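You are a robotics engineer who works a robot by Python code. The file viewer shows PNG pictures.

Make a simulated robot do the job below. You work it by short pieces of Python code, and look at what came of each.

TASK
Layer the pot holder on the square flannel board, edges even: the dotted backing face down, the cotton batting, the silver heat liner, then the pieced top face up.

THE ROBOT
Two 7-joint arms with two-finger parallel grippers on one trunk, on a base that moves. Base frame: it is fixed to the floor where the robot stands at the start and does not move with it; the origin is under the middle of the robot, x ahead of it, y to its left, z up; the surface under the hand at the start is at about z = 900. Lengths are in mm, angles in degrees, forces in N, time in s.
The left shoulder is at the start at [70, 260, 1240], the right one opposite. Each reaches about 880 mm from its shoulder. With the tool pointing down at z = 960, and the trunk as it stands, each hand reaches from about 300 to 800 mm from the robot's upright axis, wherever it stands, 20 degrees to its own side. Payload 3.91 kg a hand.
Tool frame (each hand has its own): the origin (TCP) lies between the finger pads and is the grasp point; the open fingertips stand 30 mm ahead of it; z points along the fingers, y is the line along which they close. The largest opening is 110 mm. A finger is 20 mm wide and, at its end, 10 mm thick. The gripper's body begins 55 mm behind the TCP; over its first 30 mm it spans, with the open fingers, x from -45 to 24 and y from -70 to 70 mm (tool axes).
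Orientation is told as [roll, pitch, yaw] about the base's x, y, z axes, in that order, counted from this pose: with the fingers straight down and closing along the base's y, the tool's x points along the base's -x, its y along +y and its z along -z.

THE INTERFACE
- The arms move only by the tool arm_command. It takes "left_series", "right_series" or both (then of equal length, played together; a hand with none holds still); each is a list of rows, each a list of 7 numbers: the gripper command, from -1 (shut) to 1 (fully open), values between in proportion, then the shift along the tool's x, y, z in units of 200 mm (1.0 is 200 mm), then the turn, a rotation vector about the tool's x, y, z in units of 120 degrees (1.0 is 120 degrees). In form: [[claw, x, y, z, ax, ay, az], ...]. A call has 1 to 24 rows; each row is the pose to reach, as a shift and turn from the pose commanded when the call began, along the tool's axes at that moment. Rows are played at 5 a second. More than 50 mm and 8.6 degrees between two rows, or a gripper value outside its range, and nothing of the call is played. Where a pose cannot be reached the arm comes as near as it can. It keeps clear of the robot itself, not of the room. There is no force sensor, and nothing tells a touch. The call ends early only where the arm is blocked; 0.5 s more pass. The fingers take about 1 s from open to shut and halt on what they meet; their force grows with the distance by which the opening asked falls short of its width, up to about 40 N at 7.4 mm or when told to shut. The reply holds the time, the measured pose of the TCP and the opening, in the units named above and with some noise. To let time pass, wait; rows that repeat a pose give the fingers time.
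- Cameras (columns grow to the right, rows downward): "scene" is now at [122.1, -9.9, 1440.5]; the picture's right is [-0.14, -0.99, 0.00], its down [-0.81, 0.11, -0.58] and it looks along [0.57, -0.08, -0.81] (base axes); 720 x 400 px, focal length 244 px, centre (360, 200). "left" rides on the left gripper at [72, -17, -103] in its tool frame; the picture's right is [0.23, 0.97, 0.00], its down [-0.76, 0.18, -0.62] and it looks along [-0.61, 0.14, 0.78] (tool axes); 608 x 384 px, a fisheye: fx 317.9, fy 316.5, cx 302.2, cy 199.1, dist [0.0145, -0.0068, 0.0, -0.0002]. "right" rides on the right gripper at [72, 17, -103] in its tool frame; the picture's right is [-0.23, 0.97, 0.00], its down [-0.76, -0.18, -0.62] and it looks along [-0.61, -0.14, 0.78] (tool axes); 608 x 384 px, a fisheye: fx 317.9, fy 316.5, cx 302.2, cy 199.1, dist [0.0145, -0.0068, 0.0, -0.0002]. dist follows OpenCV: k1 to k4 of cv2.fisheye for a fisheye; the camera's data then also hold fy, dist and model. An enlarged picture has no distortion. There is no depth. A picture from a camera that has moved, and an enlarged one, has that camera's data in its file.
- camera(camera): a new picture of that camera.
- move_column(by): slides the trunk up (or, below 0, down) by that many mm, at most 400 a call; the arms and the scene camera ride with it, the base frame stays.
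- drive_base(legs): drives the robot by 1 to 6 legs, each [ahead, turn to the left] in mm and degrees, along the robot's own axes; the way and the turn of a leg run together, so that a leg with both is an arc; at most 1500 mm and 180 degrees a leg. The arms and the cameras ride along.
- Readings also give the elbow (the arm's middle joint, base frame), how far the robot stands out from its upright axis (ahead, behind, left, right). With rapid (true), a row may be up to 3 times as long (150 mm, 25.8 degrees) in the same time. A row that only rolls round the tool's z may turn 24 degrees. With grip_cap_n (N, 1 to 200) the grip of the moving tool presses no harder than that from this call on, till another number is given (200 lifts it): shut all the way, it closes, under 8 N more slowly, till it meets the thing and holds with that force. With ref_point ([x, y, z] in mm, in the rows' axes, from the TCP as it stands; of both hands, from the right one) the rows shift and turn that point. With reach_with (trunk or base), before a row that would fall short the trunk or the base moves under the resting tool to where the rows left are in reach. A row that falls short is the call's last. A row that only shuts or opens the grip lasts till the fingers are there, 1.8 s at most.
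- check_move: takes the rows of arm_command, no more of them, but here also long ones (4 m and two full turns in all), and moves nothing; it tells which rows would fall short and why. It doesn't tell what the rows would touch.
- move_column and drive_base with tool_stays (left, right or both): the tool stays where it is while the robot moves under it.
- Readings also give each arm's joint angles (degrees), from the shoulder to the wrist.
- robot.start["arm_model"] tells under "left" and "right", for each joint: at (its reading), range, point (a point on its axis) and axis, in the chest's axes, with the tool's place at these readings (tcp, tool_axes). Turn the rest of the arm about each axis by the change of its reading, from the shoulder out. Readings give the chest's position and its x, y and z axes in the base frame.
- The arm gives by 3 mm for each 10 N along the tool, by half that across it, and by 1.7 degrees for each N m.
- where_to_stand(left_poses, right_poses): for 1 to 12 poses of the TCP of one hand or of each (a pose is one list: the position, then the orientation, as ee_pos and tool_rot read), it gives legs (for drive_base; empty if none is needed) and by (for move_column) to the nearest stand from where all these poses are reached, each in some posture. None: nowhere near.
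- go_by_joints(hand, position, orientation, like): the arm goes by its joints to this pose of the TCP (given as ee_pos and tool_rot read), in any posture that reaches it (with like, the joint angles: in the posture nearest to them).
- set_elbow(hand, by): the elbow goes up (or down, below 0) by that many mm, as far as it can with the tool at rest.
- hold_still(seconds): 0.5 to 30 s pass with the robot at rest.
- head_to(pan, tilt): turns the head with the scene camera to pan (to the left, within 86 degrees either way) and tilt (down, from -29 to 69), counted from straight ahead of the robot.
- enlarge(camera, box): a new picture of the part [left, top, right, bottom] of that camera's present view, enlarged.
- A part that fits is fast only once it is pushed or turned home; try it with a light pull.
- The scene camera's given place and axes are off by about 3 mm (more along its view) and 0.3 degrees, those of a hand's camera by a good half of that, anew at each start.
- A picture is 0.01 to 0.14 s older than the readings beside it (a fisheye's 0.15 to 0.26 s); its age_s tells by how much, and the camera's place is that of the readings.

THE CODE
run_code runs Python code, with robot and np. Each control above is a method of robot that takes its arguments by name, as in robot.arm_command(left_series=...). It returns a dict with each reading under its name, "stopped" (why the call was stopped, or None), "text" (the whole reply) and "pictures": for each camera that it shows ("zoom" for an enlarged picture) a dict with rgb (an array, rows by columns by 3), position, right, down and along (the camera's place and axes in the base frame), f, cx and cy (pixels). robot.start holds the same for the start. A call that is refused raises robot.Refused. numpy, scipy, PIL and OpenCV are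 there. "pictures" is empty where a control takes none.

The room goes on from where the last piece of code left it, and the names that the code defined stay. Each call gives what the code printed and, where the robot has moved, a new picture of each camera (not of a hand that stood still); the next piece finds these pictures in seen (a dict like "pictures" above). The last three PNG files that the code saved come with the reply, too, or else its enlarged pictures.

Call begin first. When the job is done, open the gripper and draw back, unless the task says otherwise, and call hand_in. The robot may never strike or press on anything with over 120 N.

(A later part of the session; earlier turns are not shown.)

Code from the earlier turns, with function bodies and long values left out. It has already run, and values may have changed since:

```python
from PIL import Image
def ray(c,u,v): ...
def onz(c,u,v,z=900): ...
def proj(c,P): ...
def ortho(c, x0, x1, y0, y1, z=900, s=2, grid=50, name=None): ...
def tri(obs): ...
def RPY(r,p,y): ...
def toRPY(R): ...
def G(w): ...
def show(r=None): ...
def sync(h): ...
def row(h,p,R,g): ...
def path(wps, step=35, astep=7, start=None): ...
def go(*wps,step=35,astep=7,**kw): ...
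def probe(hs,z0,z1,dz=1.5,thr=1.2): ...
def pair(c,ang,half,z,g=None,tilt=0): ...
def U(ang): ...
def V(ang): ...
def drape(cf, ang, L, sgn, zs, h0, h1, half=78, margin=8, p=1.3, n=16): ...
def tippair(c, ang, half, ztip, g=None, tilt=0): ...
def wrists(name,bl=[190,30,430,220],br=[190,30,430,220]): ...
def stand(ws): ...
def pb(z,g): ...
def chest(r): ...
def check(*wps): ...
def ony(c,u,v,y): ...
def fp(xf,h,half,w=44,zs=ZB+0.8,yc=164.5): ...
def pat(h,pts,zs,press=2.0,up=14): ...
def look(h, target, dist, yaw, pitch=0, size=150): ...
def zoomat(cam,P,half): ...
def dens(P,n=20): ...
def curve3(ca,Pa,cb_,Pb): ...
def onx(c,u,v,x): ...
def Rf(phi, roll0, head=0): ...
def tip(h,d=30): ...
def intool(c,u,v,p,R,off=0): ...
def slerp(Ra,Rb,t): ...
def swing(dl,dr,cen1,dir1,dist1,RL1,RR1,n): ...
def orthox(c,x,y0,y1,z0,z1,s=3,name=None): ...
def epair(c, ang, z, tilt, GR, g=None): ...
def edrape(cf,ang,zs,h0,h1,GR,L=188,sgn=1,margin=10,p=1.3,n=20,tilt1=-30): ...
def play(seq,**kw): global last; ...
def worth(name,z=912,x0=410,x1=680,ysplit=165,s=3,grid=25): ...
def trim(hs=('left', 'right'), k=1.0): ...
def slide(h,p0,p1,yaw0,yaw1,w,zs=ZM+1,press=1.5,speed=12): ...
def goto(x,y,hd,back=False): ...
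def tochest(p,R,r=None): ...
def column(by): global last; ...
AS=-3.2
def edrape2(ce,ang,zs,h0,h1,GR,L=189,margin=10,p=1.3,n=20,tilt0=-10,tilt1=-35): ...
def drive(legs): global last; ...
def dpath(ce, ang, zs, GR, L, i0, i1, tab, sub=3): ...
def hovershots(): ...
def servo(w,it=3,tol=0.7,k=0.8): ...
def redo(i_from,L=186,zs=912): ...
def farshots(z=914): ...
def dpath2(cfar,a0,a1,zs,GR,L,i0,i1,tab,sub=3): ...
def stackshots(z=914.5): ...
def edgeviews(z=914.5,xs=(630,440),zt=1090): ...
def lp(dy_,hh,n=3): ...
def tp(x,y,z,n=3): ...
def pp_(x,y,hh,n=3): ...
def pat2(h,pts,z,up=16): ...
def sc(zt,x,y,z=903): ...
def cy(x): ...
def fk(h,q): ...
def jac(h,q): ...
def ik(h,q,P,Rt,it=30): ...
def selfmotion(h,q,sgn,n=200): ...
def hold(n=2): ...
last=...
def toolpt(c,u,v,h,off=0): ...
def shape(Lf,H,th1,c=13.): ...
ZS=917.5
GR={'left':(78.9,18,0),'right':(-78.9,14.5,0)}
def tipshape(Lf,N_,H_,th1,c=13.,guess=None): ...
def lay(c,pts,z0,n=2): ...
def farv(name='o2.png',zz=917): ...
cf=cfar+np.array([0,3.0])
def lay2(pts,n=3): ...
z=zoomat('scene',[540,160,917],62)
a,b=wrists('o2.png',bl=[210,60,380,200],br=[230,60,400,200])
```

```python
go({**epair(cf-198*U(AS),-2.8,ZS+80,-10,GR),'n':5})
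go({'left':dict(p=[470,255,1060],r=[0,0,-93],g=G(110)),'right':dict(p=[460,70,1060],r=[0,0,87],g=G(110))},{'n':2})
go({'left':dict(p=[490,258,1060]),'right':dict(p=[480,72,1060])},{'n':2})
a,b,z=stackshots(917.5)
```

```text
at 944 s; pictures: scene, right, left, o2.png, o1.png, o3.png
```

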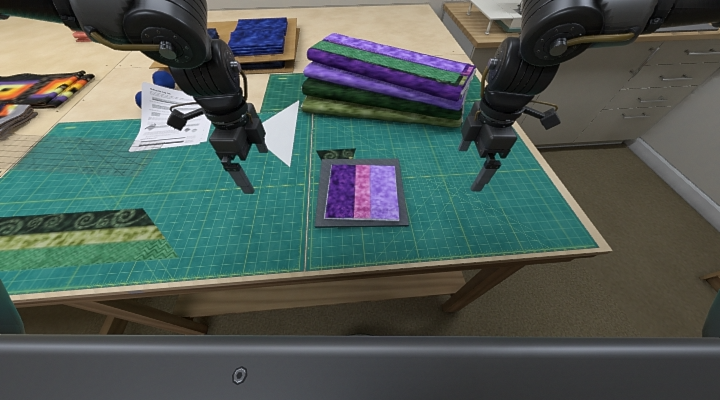

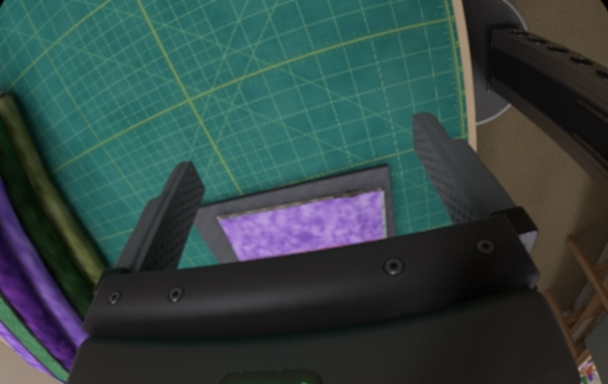

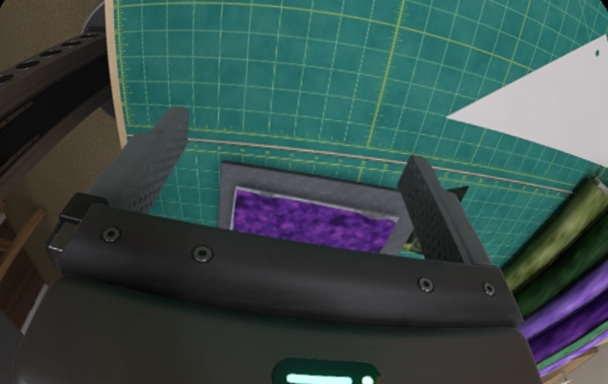

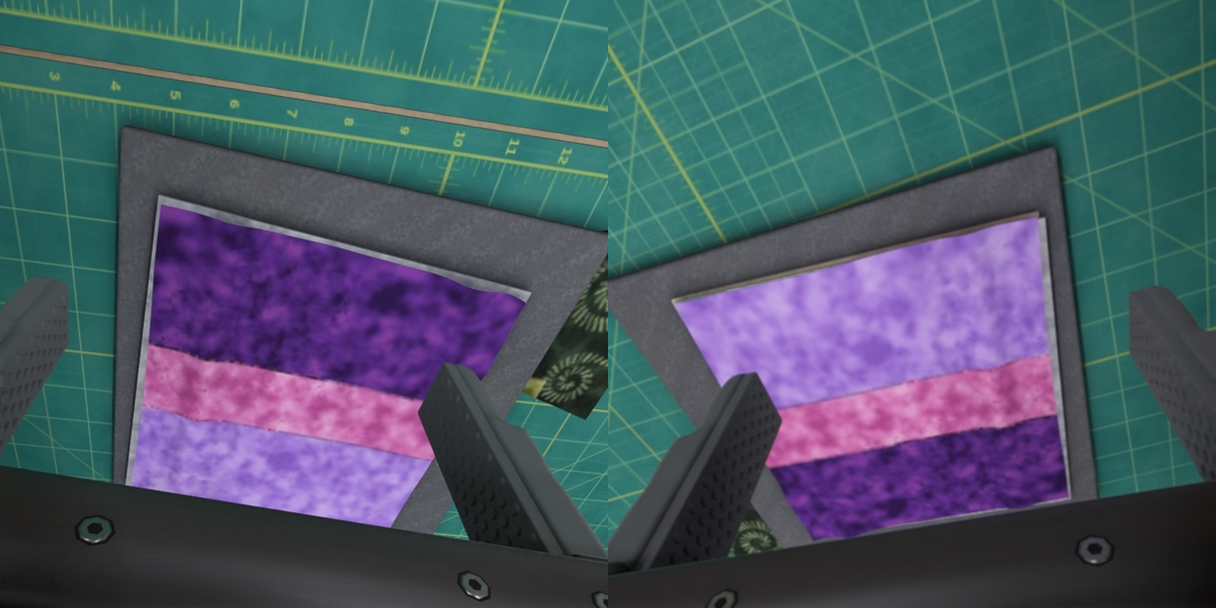

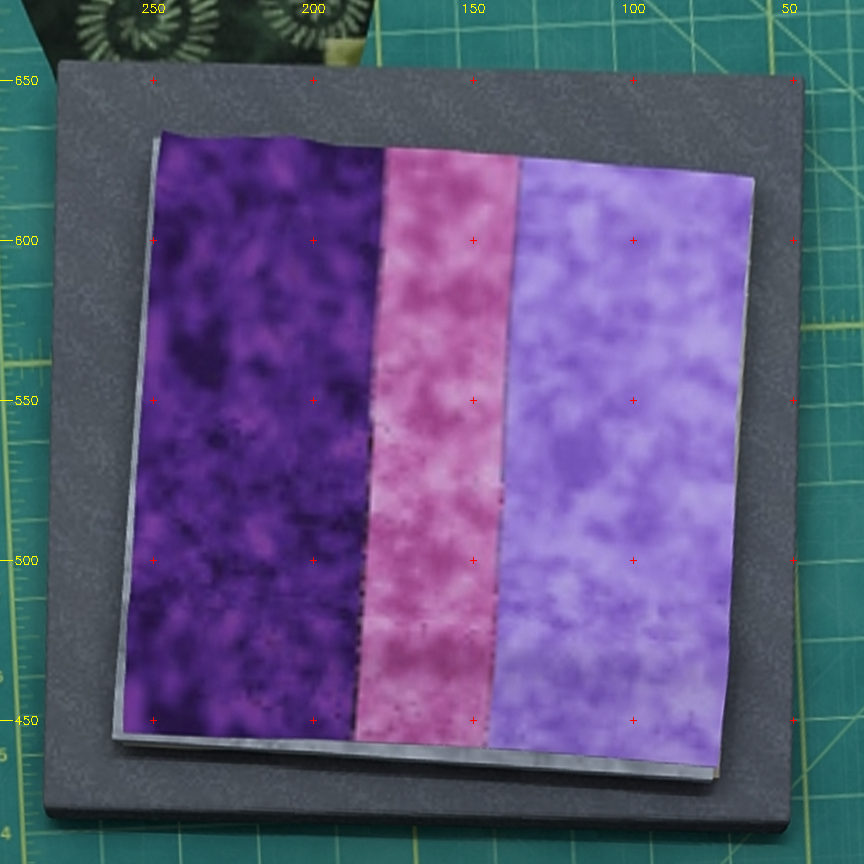

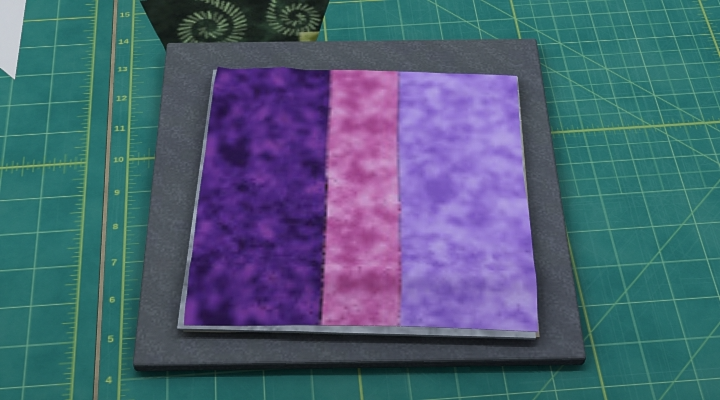

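```python
go({'left':dict(p=[490,300,1100])})
edgeviews(917,xs=(600,440),zt=1100)
go({'left':dict(p=[520,300,1100],r=[0,0,-93])},{'left':dict(p=[530,345,1000]),'right':dict(p=[520,-20,1060],r=[0,0,87])},{'right':dict(p=[525,-22,1000])},{'n':3})
a=zoomat('left',[540,255,915],125); b=zoomat('right',[528,68,915],125)
Image.fromarray(np.hstack([a['rgb'],b['rgb']])).save('o2.png')
```

```text
[ 589.3  211.8 1202.7]
[ 428.3  211.4 1202.1]
at 954 s; pictures: scene, right, left, o1.png, o2.png
```

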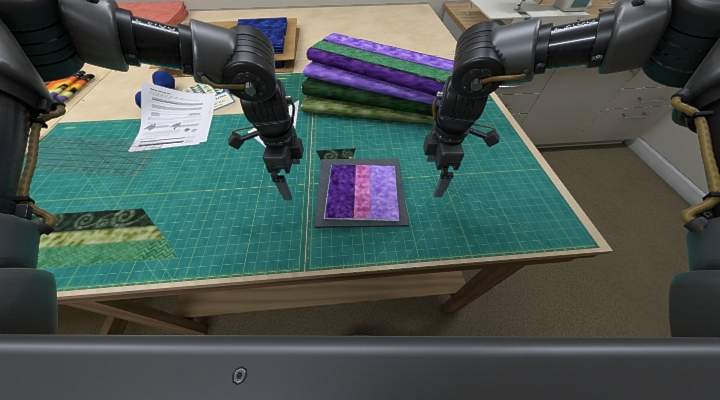

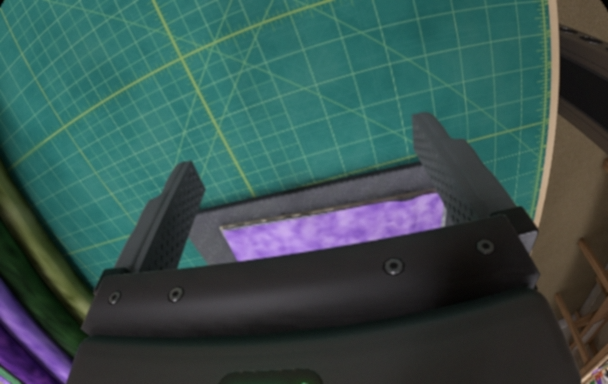

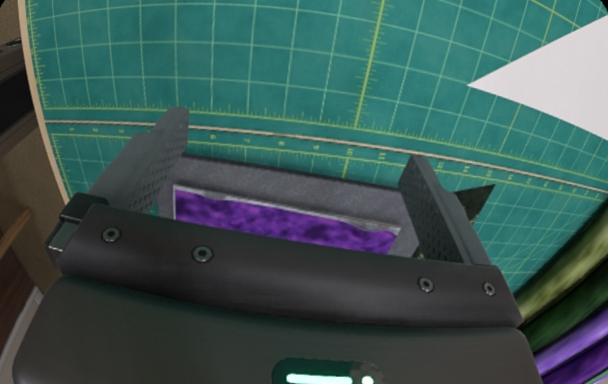

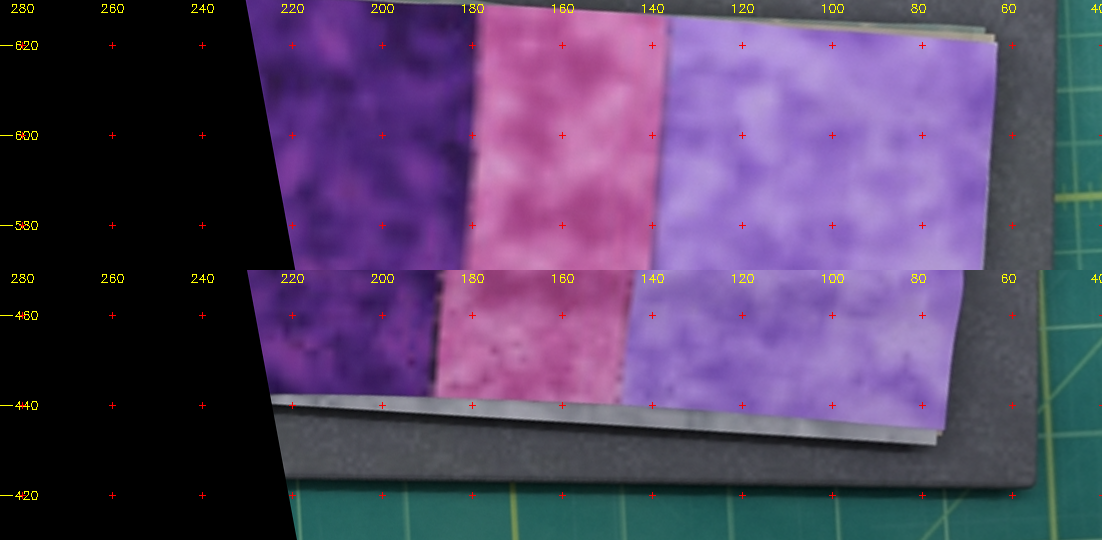

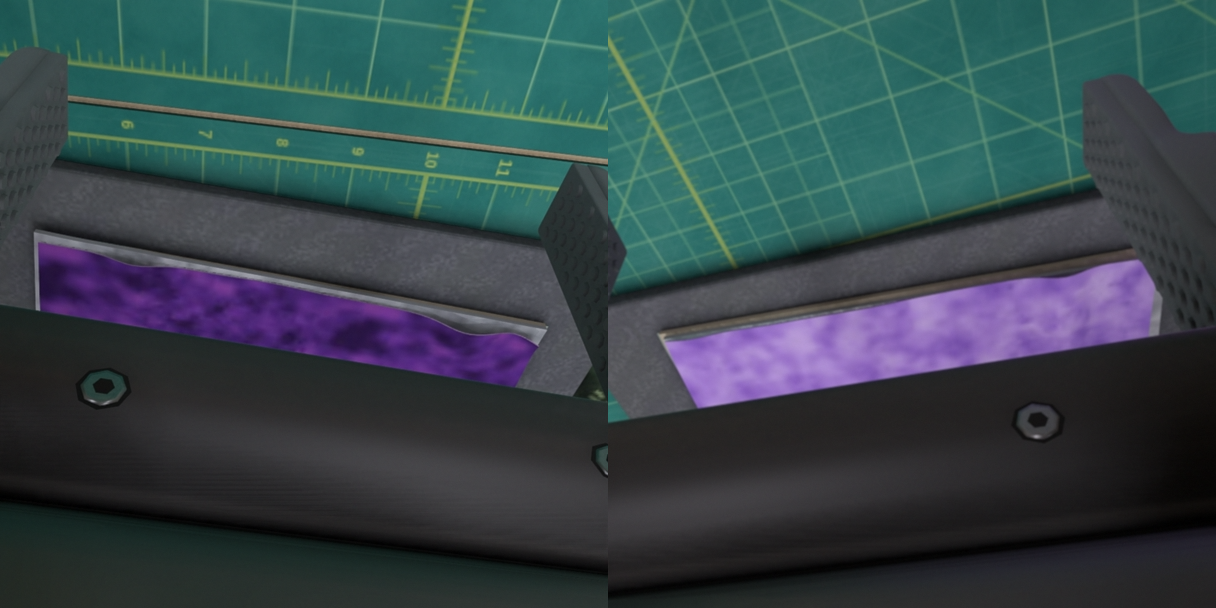

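```python
go({'left':dict(p=[510,380,1100],g=1),'right':dict(p=[505,-50,1100],g=1)})
go({'left':dict(p=[420,440,1130]),'right':dict(p=[400,-90,1130])},{'n':2})
last=robot.hold_still(seconds=2); show()
z=zoomat('scene',[530,163,912],75); ortho(z,405,675,28,298,z=917.5,s=3.2,name='o1.png')
c=robot.camera(camera='scene')['pictures']['scene']; Image.fromarray(c['rgb']).save('o2.png')
```

```text
left pos [421.0, 439.2, 1129.6] rot [0.0, -0.2, -92.7] w 109.9 | cmd [ 420.  440. 1130.] [  0.   0. -93.] | q [133.4, 39.4, -117.4, 128.9, -70.8, 26.5, 85.5]
right pos [399.8, -89.4, 1129.2] rot [-0.1, 0.1, 86.8] w 109.7 | cmd [ 400.  -90. 1130.] [ 0.  0. 87.] | q [132.8, 39.0, -116.4, 129.0, -71.2, 26.4, 87.8]
t 960.5 stopped None
at 961 s; pictures: scene, right, left, o1.png, o2.png
```

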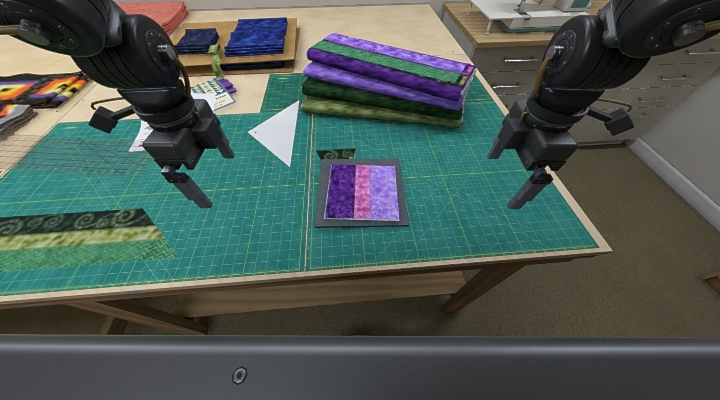

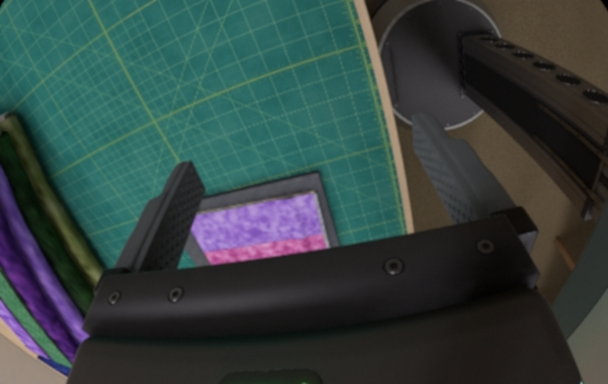

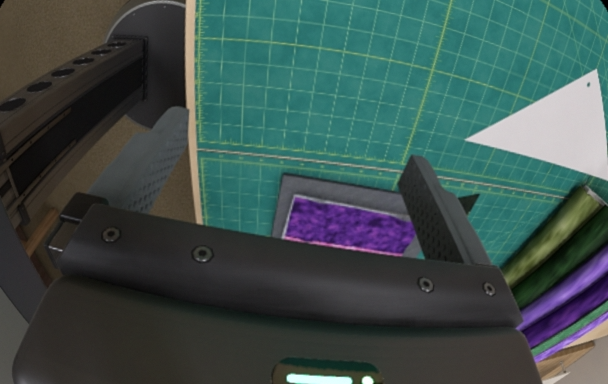

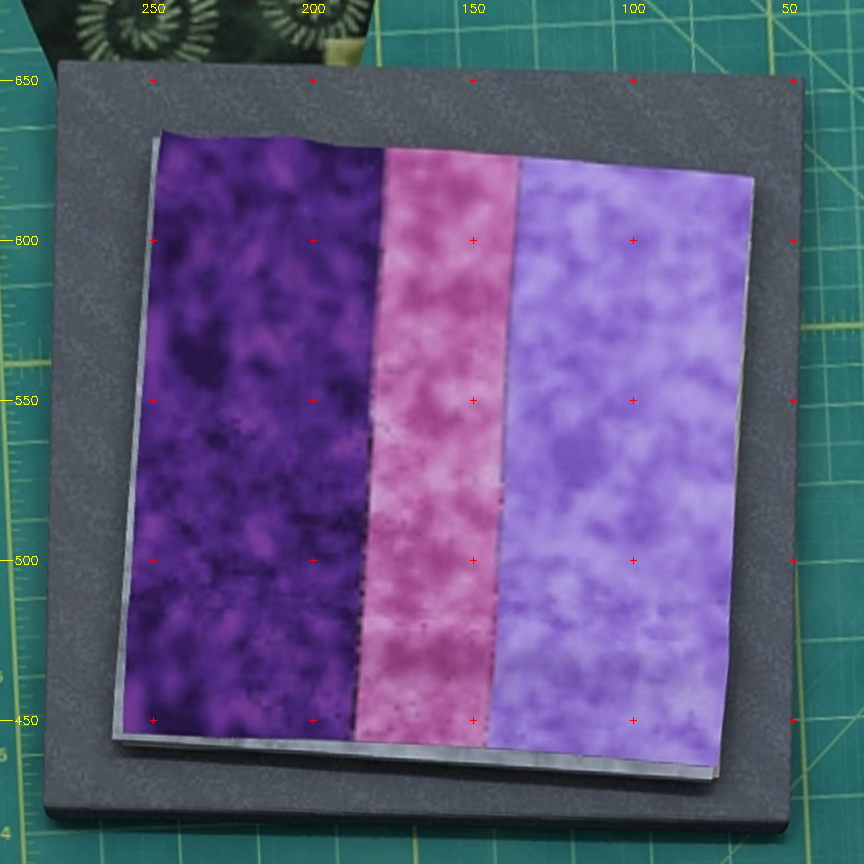

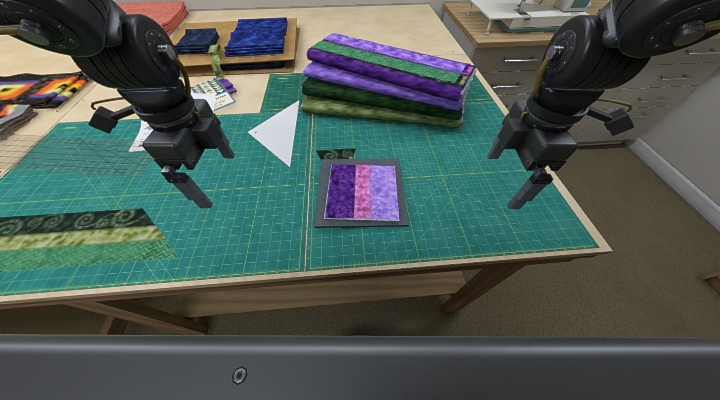

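Request:
hand_in()

```text
Handed in.
```

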